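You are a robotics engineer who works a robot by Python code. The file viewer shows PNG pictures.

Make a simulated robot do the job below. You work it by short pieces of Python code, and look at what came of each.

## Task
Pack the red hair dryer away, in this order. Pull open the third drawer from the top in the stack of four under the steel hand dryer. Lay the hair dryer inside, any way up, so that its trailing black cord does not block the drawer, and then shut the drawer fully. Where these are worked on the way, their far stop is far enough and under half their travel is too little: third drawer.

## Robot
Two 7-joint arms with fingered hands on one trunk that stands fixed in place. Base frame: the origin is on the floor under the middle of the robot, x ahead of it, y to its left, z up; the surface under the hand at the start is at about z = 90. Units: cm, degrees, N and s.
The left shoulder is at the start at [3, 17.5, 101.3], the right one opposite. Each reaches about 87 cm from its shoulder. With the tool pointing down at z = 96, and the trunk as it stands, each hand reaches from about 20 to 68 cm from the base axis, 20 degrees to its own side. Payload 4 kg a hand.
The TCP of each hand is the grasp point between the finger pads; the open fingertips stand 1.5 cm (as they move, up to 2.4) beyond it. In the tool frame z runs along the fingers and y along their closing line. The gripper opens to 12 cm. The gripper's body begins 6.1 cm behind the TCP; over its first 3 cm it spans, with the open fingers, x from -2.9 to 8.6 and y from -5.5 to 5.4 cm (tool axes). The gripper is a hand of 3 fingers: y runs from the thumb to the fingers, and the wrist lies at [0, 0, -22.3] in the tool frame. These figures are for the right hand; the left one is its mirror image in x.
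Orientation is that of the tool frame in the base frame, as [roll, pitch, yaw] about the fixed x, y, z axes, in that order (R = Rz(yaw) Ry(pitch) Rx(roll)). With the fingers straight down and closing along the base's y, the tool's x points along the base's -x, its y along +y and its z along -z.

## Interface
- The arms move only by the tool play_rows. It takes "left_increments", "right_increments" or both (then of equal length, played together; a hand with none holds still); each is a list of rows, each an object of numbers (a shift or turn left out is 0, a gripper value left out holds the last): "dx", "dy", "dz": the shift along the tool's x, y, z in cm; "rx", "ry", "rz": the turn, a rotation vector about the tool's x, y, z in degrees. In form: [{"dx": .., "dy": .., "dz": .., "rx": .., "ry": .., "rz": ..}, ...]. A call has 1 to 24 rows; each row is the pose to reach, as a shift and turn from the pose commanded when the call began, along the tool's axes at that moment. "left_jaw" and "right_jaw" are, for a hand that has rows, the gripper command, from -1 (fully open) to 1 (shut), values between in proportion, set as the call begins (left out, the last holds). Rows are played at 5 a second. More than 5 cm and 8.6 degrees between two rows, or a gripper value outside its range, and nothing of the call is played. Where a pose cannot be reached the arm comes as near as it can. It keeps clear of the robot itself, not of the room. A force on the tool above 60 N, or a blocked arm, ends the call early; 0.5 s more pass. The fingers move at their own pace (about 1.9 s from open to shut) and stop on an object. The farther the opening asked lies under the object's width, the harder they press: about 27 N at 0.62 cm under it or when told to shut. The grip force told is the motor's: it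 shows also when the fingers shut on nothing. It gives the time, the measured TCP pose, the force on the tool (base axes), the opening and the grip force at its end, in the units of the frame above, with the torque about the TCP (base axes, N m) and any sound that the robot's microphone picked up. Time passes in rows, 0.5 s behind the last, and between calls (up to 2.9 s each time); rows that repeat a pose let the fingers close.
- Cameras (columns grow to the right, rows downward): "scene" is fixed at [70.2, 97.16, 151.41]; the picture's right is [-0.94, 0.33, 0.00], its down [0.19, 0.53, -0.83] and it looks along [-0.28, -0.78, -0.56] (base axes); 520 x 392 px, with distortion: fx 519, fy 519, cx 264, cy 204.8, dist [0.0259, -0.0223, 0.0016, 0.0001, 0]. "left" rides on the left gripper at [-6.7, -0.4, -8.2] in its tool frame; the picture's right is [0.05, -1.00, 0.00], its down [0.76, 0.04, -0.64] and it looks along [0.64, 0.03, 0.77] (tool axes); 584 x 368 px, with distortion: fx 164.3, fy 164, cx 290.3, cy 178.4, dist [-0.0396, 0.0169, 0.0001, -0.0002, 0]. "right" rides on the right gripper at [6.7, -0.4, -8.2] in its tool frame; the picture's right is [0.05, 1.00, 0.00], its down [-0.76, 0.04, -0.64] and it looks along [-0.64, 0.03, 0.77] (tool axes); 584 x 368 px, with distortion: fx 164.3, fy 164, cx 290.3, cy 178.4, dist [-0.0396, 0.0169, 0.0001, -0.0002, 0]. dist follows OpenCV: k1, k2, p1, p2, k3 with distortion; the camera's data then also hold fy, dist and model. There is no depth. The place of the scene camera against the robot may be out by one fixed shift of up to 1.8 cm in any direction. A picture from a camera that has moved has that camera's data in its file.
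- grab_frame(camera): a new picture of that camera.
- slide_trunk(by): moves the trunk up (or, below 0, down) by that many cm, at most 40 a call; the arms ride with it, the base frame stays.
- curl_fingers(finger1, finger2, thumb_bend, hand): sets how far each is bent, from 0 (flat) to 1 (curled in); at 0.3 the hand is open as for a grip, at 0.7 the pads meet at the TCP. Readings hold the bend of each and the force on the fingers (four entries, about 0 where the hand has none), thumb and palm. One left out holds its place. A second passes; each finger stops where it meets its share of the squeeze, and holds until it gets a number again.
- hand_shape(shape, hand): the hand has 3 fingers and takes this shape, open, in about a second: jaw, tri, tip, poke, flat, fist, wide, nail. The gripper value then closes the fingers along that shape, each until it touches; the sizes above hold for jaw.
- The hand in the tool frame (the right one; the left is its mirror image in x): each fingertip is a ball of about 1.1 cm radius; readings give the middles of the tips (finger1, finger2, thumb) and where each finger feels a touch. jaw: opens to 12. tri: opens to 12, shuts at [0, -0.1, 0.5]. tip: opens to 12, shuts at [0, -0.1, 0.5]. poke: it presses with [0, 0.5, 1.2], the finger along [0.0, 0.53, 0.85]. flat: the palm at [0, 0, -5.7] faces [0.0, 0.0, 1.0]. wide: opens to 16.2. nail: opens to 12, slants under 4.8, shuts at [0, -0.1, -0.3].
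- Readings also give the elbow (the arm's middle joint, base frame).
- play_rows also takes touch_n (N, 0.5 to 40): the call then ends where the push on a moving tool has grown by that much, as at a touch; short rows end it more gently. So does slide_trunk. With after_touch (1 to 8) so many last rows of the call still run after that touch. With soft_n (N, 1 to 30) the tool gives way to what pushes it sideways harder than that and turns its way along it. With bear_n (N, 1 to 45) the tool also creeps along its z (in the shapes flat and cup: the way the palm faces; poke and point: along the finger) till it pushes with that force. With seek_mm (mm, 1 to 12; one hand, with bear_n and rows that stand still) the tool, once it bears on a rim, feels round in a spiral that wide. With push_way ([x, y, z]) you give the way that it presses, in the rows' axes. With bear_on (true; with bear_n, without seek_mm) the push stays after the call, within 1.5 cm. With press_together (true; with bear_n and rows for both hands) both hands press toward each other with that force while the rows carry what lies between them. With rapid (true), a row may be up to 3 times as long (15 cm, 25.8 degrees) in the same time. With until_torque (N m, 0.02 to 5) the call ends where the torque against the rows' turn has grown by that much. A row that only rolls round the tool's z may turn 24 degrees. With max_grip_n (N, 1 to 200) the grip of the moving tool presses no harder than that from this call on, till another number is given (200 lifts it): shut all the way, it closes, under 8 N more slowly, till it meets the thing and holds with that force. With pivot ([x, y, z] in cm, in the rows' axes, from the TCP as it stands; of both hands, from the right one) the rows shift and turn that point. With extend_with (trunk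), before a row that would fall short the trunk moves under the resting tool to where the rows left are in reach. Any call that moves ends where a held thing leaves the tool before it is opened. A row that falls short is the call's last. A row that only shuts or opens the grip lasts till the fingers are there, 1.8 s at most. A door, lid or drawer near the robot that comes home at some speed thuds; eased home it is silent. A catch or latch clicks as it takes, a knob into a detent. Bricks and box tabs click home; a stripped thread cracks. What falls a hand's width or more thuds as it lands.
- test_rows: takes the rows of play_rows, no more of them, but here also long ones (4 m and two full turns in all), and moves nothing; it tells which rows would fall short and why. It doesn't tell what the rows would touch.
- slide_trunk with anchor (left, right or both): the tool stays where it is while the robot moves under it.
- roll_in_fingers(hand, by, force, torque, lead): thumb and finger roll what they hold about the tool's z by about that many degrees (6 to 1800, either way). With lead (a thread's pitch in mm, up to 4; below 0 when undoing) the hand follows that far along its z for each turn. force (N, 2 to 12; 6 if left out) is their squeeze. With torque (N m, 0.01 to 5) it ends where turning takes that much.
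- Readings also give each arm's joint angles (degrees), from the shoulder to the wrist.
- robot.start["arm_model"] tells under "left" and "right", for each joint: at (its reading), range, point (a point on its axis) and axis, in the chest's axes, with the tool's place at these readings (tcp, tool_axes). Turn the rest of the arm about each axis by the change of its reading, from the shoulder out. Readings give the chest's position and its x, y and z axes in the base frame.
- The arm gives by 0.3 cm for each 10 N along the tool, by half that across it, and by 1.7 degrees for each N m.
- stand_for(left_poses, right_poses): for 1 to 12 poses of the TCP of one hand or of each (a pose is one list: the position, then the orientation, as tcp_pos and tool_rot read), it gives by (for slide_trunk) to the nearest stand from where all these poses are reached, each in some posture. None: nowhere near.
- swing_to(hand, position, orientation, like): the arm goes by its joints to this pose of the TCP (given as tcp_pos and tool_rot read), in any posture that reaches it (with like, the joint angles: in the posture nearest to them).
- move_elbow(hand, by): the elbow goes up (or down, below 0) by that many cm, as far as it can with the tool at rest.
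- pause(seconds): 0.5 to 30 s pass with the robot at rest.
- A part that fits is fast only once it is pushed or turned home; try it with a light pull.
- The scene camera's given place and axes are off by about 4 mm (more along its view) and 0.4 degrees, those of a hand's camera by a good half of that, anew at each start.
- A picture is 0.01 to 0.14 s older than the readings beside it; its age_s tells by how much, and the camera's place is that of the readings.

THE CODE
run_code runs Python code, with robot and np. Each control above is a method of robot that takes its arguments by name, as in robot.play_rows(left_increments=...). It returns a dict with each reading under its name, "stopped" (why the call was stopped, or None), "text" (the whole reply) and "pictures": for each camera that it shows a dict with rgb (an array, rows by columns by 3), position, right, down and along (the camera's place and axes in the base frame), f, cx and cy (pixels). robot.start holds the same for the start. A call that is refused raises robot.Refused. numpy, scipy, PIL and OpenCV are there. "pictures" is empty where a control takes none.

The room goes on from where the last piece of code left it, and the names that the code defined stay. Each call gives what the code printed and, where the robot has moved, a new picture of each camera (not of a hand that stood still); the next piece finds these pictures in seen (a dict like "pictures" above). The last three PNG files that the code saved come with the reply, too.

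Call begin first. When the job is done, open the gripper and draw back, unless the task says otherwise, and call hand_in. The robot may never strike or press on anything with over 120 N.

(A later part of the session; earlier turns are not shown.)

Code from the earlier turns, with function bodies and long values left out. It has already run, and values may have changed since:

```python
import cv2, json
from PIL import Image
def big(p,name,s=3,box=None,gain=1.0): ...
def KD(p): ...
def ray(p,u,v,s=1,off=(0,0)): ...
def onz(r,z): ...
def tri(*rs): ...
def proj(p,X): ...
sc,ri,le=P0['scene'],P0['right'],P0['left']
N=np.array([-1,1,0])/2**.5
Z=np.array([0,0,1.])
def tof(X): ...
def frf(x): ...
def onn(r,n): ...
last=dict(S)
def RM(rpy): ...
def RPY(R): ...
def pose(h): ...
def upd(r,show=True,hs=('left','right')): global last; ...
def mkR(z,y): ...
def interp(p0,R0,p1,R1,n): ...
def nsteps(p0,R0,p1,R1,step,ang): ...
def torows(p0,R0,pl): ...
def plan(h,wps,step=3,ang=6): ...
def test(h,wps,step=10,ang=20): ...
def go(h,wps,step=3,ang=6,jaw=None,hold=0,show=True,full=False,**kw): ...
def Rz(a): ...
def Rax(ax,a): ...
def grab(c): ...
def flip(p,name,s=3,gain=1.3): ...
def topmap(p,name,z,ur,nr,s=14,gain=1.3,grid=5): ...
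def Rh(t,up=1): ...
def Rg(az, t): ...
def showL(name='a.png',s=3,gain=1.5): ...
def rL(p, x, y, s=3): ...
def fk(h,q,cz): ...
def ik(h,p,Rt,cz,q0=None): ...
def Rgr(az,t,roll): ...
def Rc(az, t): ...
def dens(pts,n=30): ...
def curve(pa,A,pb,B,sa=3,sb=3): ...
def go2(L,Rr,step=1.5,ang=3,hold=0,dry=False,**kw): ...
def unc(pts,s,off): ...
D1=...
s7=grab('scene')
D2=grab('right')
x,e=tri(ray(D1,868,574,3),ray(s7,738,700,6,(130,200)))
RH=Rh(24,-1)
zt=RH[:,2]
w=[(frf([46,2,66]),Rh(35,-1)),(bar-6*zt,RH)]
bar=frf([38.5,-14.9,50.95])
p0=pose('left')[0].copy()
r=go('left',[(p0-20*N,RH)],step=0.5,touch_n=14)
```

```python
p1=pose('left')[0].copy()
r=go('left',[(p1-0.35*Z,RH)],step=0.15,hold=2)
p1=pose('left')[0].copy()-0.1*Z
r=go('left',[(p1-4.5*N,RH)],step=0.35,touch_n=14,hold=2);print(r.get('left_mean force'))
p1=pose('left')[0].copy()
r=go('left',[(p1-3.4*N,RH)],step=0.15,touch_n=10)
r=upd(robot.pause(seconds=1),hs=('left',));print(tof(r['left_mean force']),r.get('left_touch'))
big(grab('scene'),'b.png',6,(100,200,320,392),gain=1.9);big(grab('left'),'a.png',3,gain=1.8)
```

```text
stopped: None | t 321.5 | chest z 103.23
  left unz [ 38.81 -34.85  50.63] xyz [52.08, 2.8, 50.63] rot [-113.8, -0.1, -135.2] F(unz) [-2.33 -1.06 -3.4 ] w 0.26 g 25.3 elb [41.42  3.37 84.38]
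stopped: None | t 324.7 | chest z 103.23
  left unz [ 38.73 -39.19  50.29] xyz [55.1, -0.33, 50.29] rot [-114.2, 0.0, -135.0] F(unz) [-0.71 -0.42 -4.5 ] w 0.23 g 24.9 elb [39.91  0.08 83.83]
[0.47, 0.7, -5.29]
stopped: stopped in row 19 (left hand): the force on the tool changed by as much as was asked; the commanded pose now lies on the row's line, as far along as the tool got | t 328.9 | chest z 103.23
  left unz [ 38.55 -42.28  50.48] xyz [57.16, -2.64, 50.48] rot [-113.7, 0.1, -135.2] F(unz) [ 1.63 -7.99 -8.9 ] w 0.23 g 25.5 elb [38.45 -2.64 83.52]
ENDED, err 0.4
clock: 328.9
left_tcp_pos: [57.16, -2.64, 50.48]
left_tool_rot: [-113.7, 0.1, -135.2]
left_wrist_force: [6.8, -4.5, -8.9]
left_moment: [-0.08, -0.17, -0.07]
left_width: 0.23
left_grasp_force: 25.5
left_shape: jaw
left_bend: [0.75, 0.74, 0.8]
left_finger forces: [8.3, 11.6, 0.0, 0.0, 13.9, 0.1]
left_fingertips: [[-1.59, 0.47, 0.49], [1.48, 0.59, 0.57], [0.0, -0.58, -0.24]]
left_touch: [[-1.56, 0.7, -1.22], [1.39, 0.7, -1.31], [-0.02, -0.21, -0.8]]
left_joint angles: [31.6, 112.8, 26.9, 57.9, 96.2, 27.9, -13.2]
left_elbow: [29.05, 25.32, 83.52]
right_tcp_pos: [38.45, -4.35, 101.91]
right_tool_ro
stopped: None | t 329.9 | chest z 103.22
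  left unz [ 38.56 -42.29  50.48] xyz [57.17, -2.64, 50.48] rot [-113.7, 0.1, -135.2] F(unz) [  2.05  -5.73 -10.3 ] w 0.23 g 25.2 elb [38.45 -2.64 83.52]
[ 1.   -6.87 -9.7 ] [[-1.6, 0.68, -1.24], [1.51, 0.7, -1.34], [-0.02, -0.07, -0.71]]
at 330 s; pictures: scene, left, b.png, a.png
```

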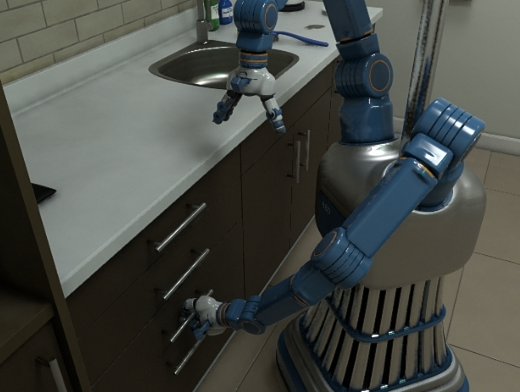

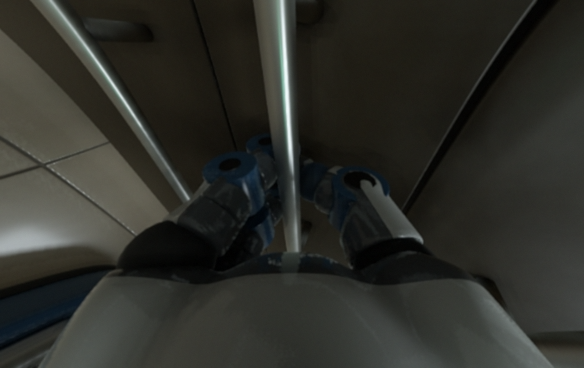

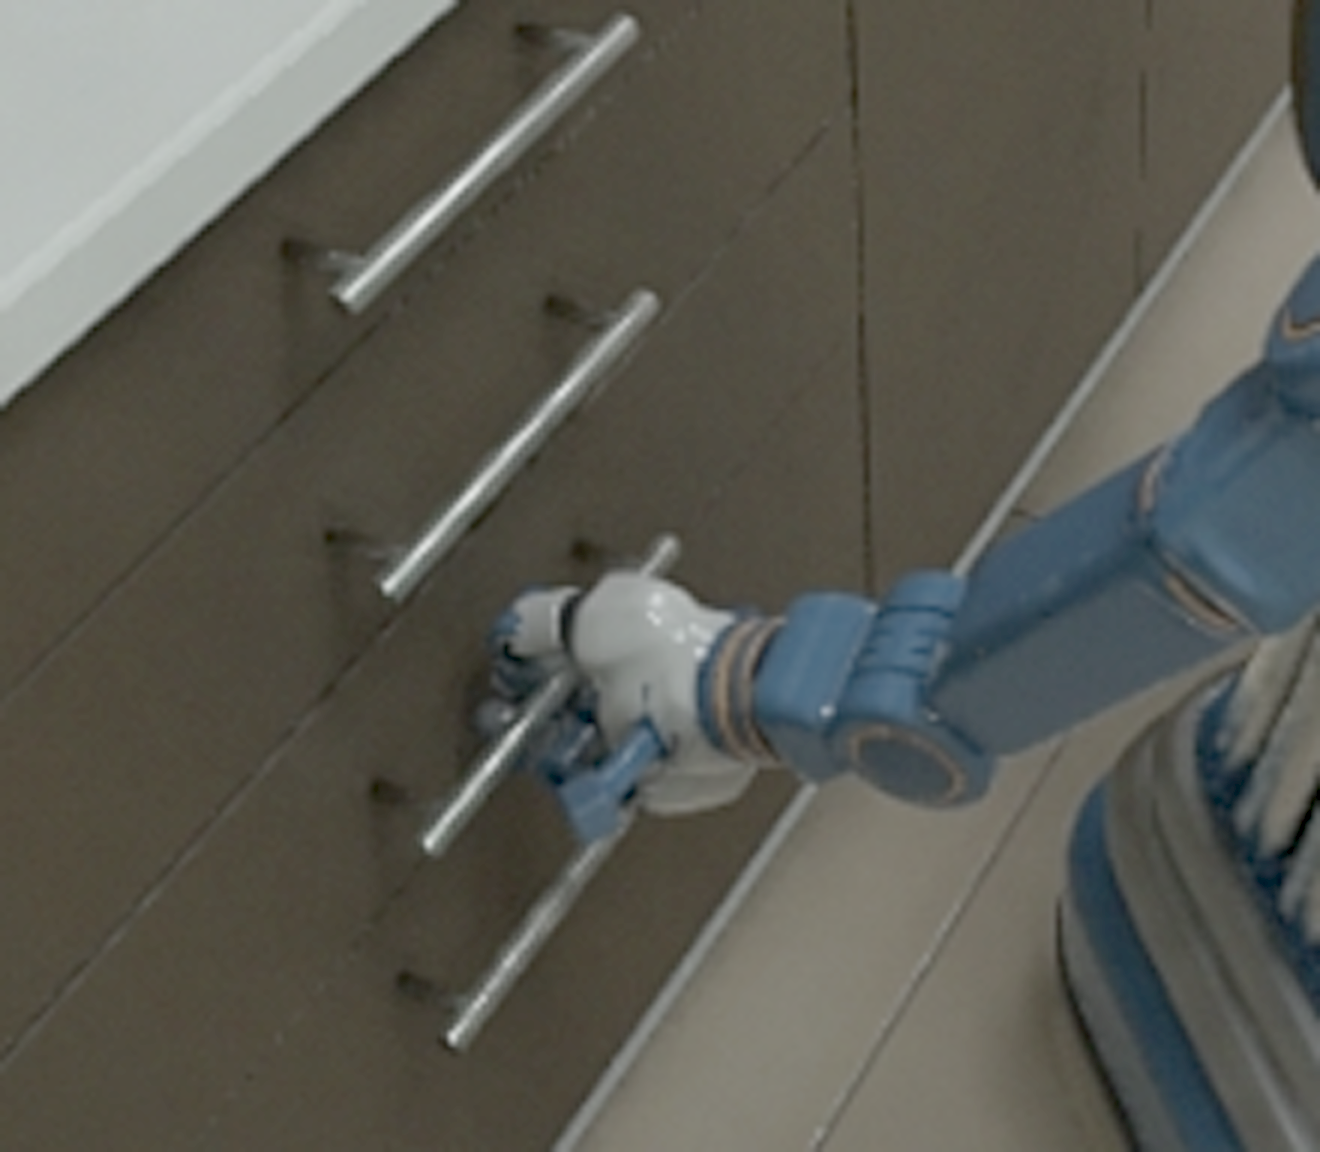

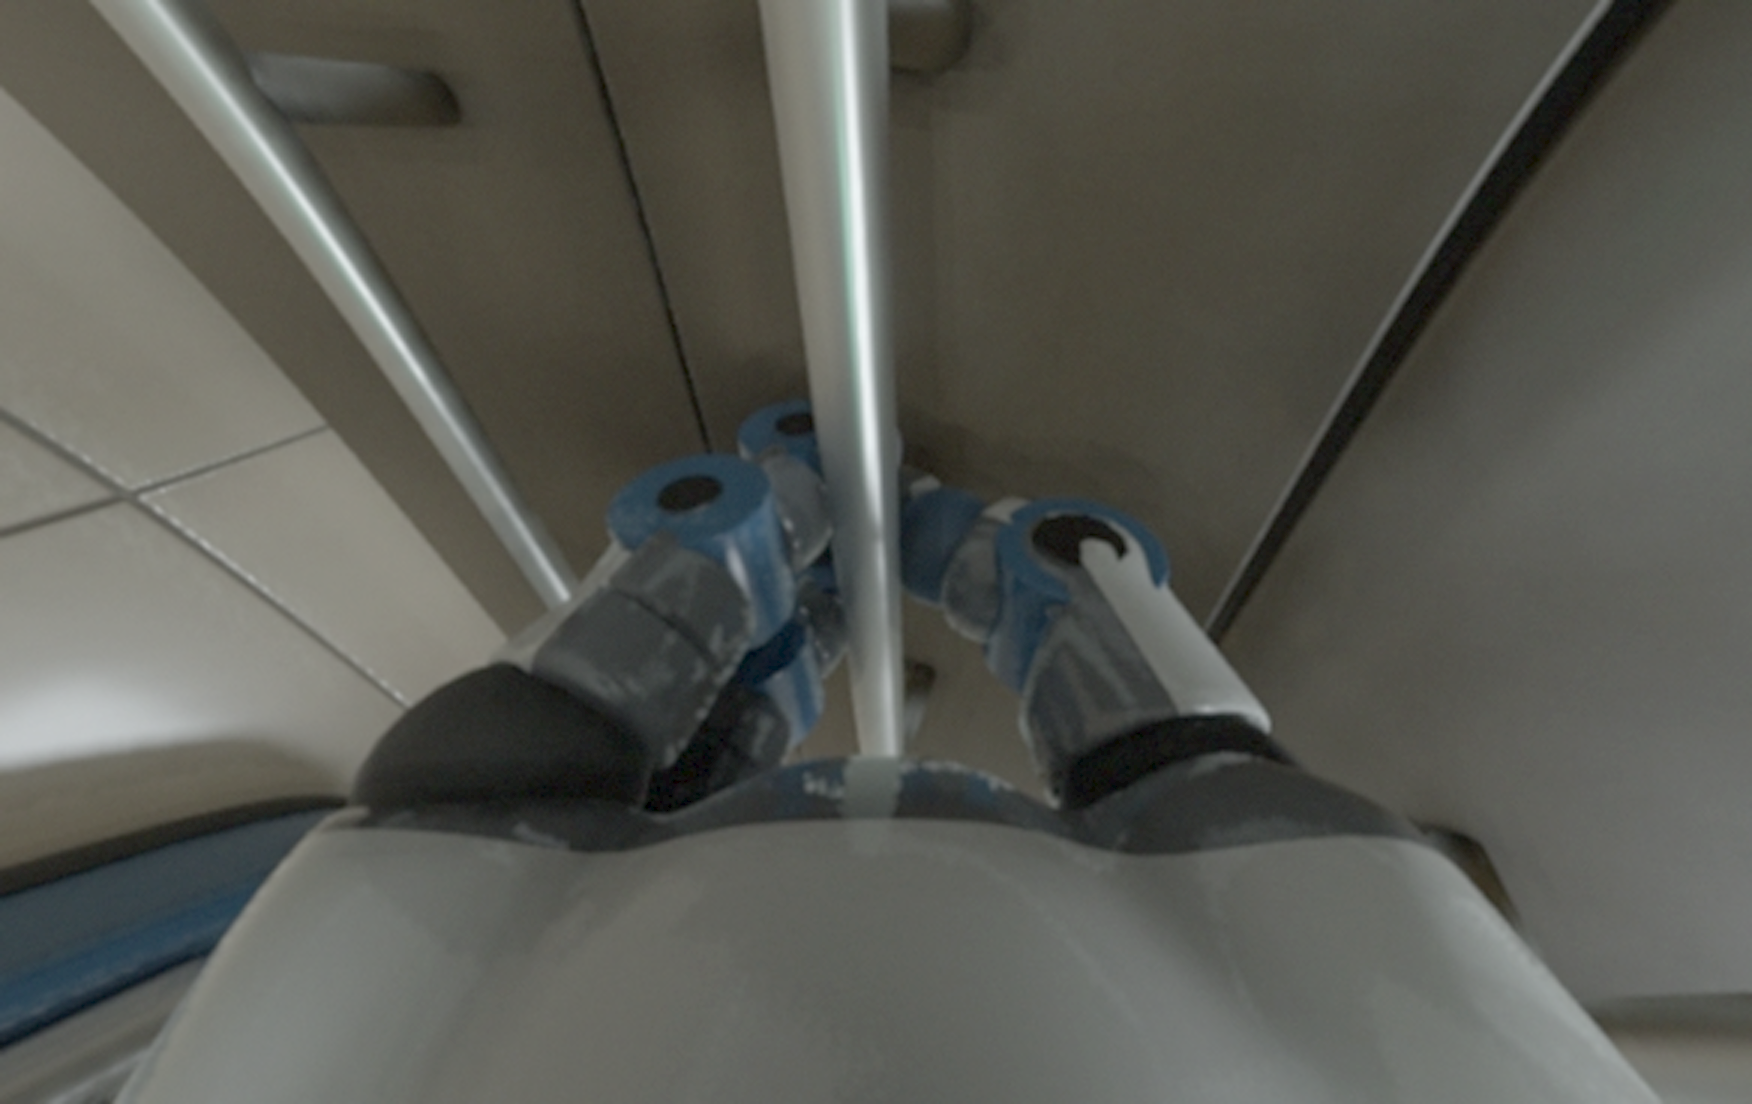

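```python
r=go('left',[(pose('left')[0]+0.15*Z,RH)],jaw=0.55,hold=6,max_grip_n=200);print(r.get('left_touch'),r['left_finger forces'])
r=go('left',[(frf([38.5,-40.5,51.1])-3.5*zt,RH)],step=0.4,touch_n=5);print(r.get('left_touch'),r['left_finger forces'])
r=go('left',[(frf([40,-24,60]),Rh(30,-1))],step=2,ang=3)
sE=grab('scene')
box=(130,190,270,392)
ims=[(255*(cv2.resize(p['rgb'][box[1]:box[3],box[0]:box[2]],None,fx=6,fy=6,interpolation=cv2.INTER_CUBIC)/255.)**(1/1.9)).astype(np.uint8) for p in (sc,sE)]
Image.fromarray(np.hstack(ims)).save('a.png')
def shift(box):
    a=cv2.cvtColor(sc['rgb'],cv2.COLOR_RGB2GRAY).astype(np.float32);b=cv2.cvtColor(sE['rgb'],cv2.COLOR_RGB2GRAY).astype(np.float32)
    W=np.array([[1,0,box[0]],[0,1,box[1]]],np.float32)
    c,W=cv2.findTransformECC(a[box[1]:box[3],box[0]:box[2]],b,W,cv2.MOTION_TRANSLATION,(3,200,1e-6),None,3);return round(c,3),W[:,2]-box[:2]
print('3rd',shift((160,325,185,347)),shift((196,284,216,302)),'2nd',shift((153,283,178,303)),'px per cm',proj(sc,frf([48,-39.5,51]))-proj(sc,frf([48,-40.5,51])))
```

```text
stopped: None | t 331.7 | chest z 103.27
  left unz [ 38.73 -41.98  50.9 ] xyz [57.07, -2.3, 50.9] rot [-114.5, 0.0, -134.7] F(unz) [-0.14  0.   -0.2 ] w 2.76 g 0.2 elb [38.65 -2.12 84.01]
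heard click
None [0.0, 0.1, 0.0, 0.0, 0.0, 0.1]
stopped: None | t 334.7 | chest z 103.27
  left unz [ 38.65 -37.25  52.27] xyz [53.67, 0.99, 52.27] rot [-114.1, 0.2, -134.7] F(unz) [ 0.    0.71 -0.1 ] w 2.8 g 0.1 elb [41.58  2.87 85.29]
None [0.1, 0.0, 0.1, 0.0, 0.0, 0.1]
stopped: None | t 336.8 | chest z 103.21
  left unz [ 39.8  -24.02  60.  ] xyz [45.13, 11.16, 60.0] rot [-119.9, -0.5, -135.2] F(unz) [-0.57 -0.71 -0.5 ] w 2.8 g 0.0 elb [47.16 12.79 95.52]
3rd (0.994, array([ 0.08, -0.04])) (0.992, array([ 0.07, -0.09])) 2nd (0.992, array([-0.04, -0.03])) px per cm [[3.36 1.33]]
at 337 s; pictures: scene, left, a.png
```

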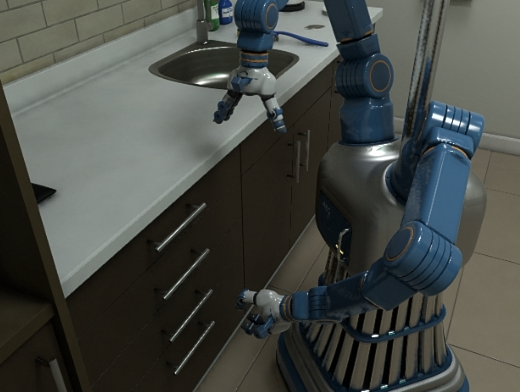

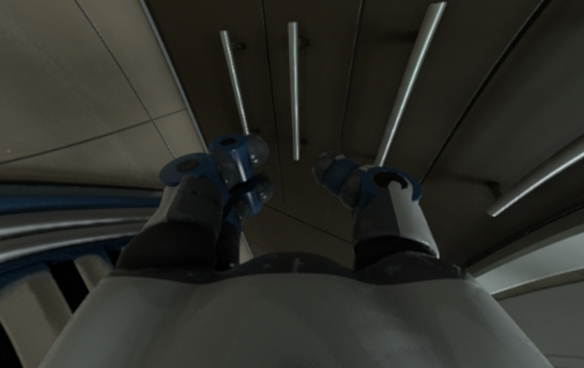

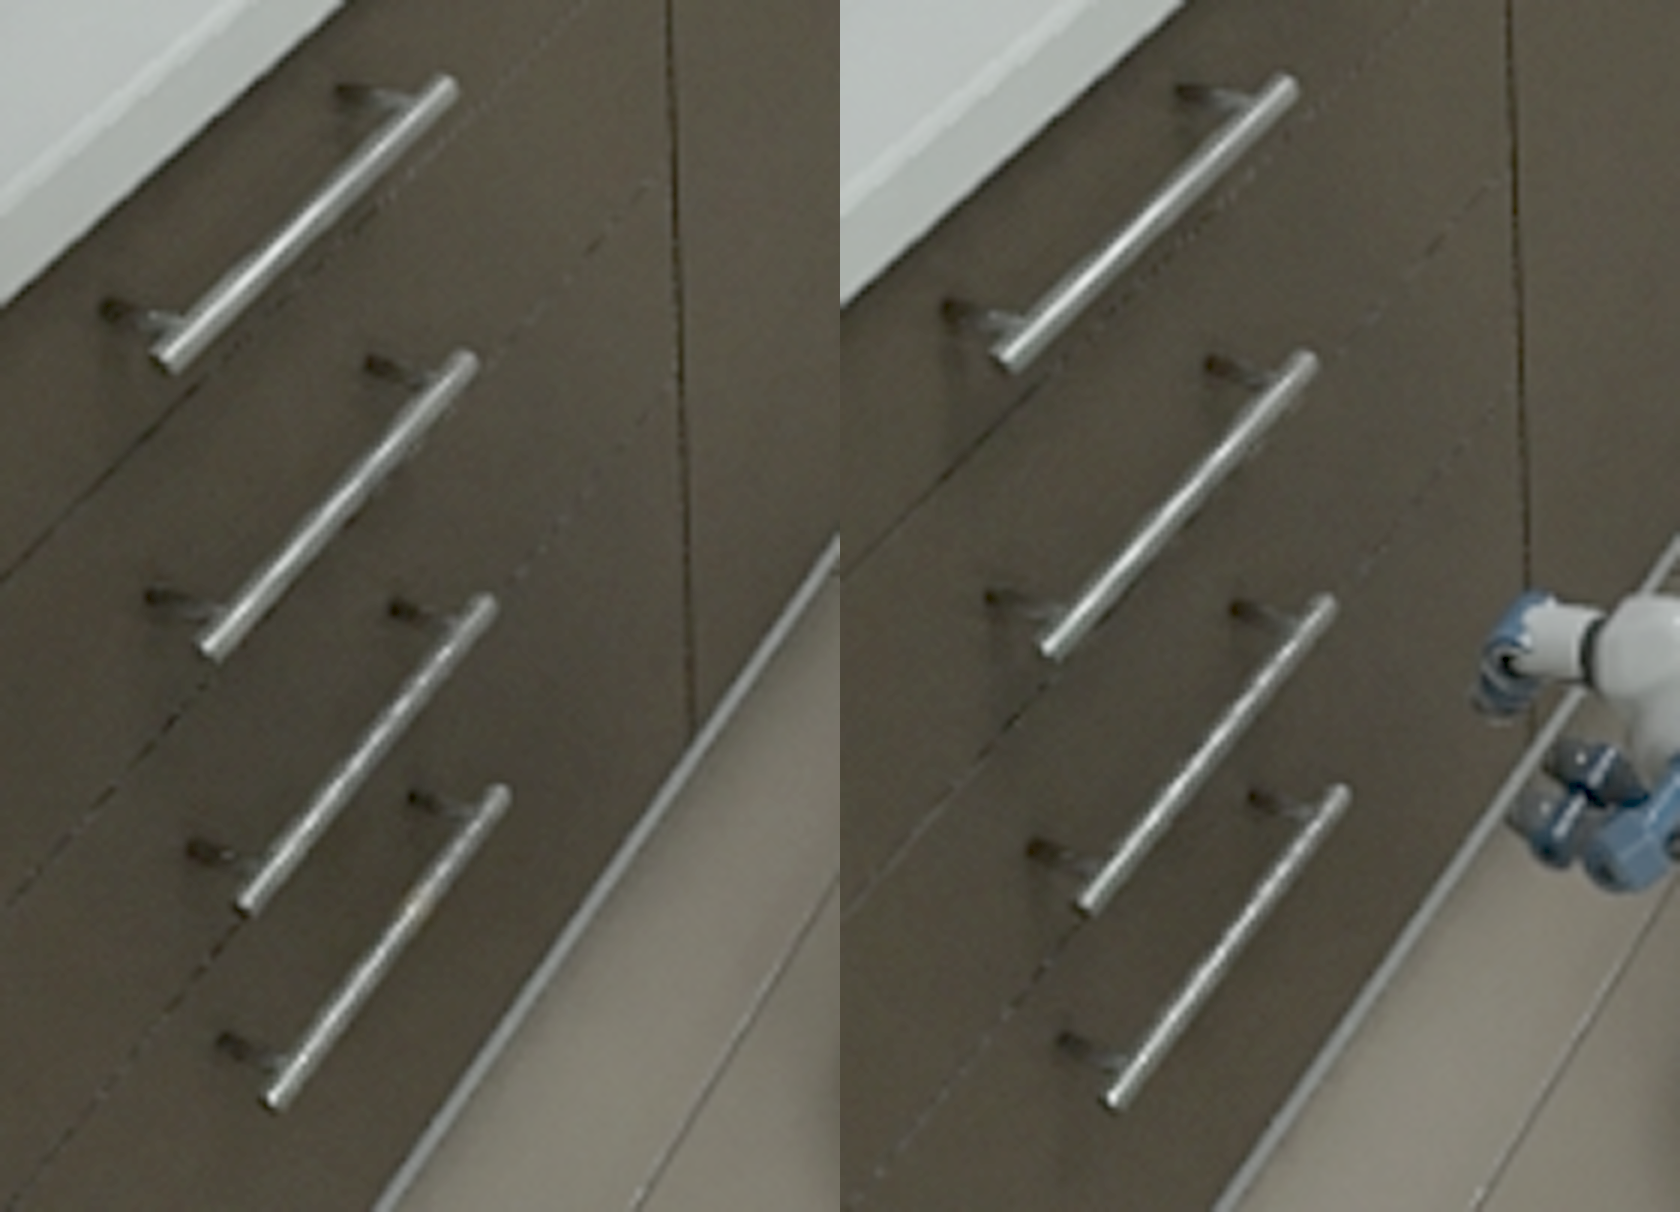

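```python
r=go('left',[(frf([50,0,85]),Rh(35,-1))],step=3,ang=4,jaw=-1)
r=go('right',[(frf([24,-28,112]),Rg(0,10))],step=2.5,jaw=-1)
upd(robot.pause(seconds=1.5))
sE=grab('scene');print('3rd',shift((160,325,185,347)),'pouch',shift((30,178,60,205)))
big(sE,'a.png',3,gain=1.5)
```

```text
stopped: None | t 339.9 | chest z 103.29
  left unz [49.91  0.01 85.24] xyz [35.28, 35.3, 85.24] rot [-124.9, 0.3, -135.1] F(unz) [ 0.    0.85 -0.1 ] w 11.93 g 0.1 elb [ 36.22  22.71 125.36]
stopped: None | t 341.3 | chest z 103.29
  right unz [ 23.95 -27.9  112.01] xyz [36.66, -2.79, 112.01] rot [-179.9, -9.9, 45.3] F(unz) [ 0.35 -0.64  0.5 ] w 11.94 g 0.0 elb [-10.63 -24.87 135.25]
stopped: None | t 342.8 | chest z 103.29
  left unz [49.93  0.01 85.22] xyz [35.3, 35.31, 85.22] rot [-124.9, 0.4, -135.1] F(unz) [-0.64  0.07 -0.1 ] w 11.93 g 0.0 elb [ 36.35  22.76 125.21]
  right unz [ 23.96 -27.9  111.96] xyz [36.67, -2.78, 111.96] rot [-179.7, -9.9, 45.3] F(unz) [ 0.14 -0.14 -0.2 ] w 11.94 g 0.1 elb [-10.76 -24.76 135.32]
3rd (0.996, array([ 0.11, -0.06])) pouch (0.937, array([0.14, 0.02]))
at 343 s; pictures: scene, right, left, a.png
```

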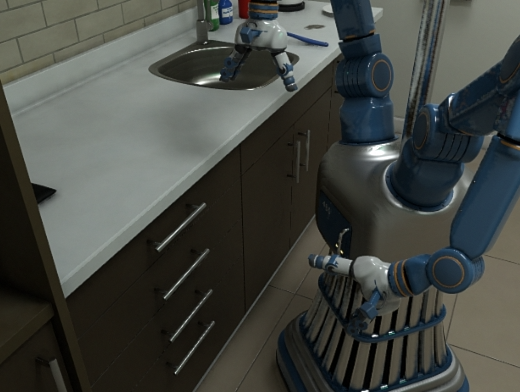

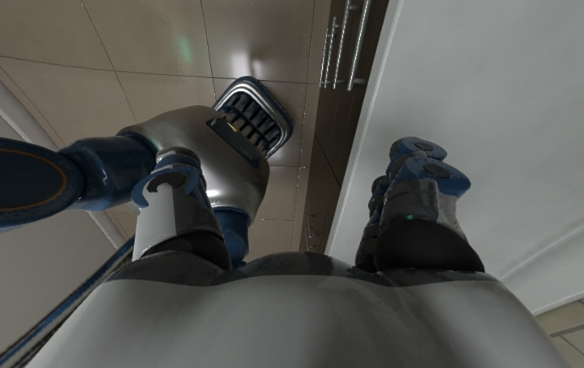

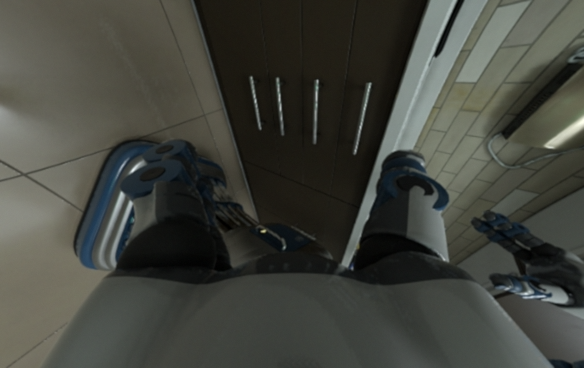

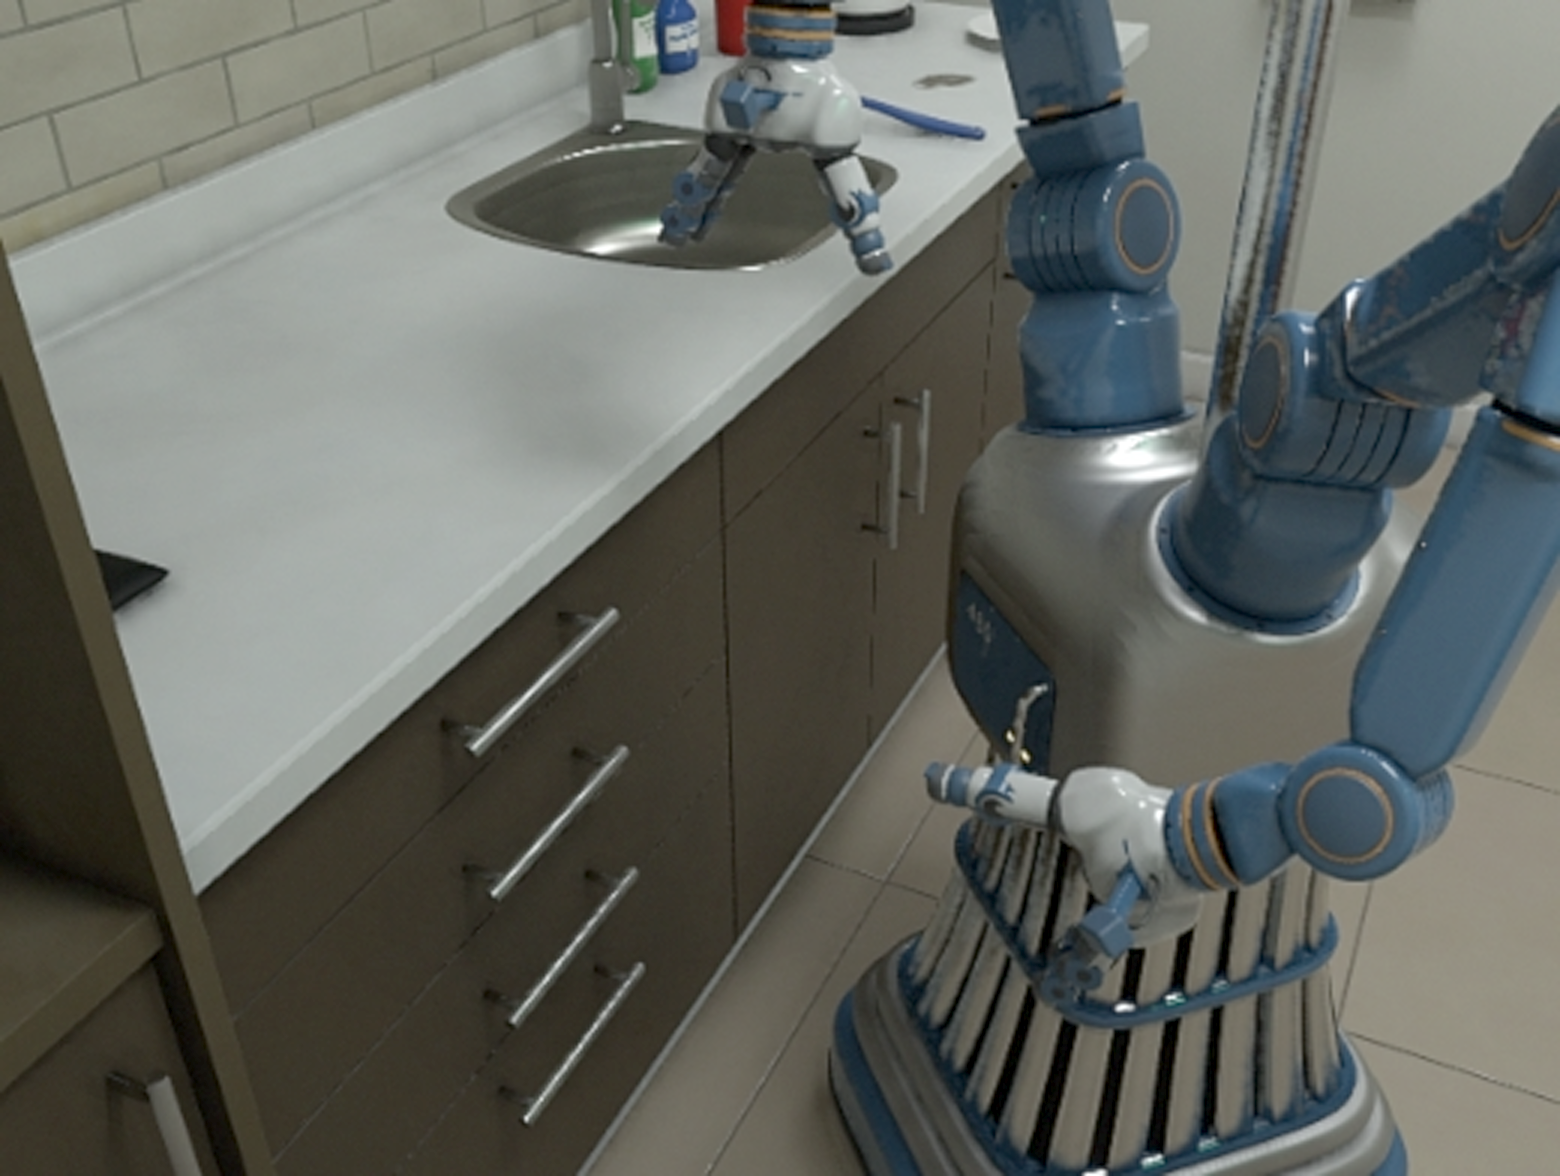

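Request:
hand_in()

```text
Handed in.
```

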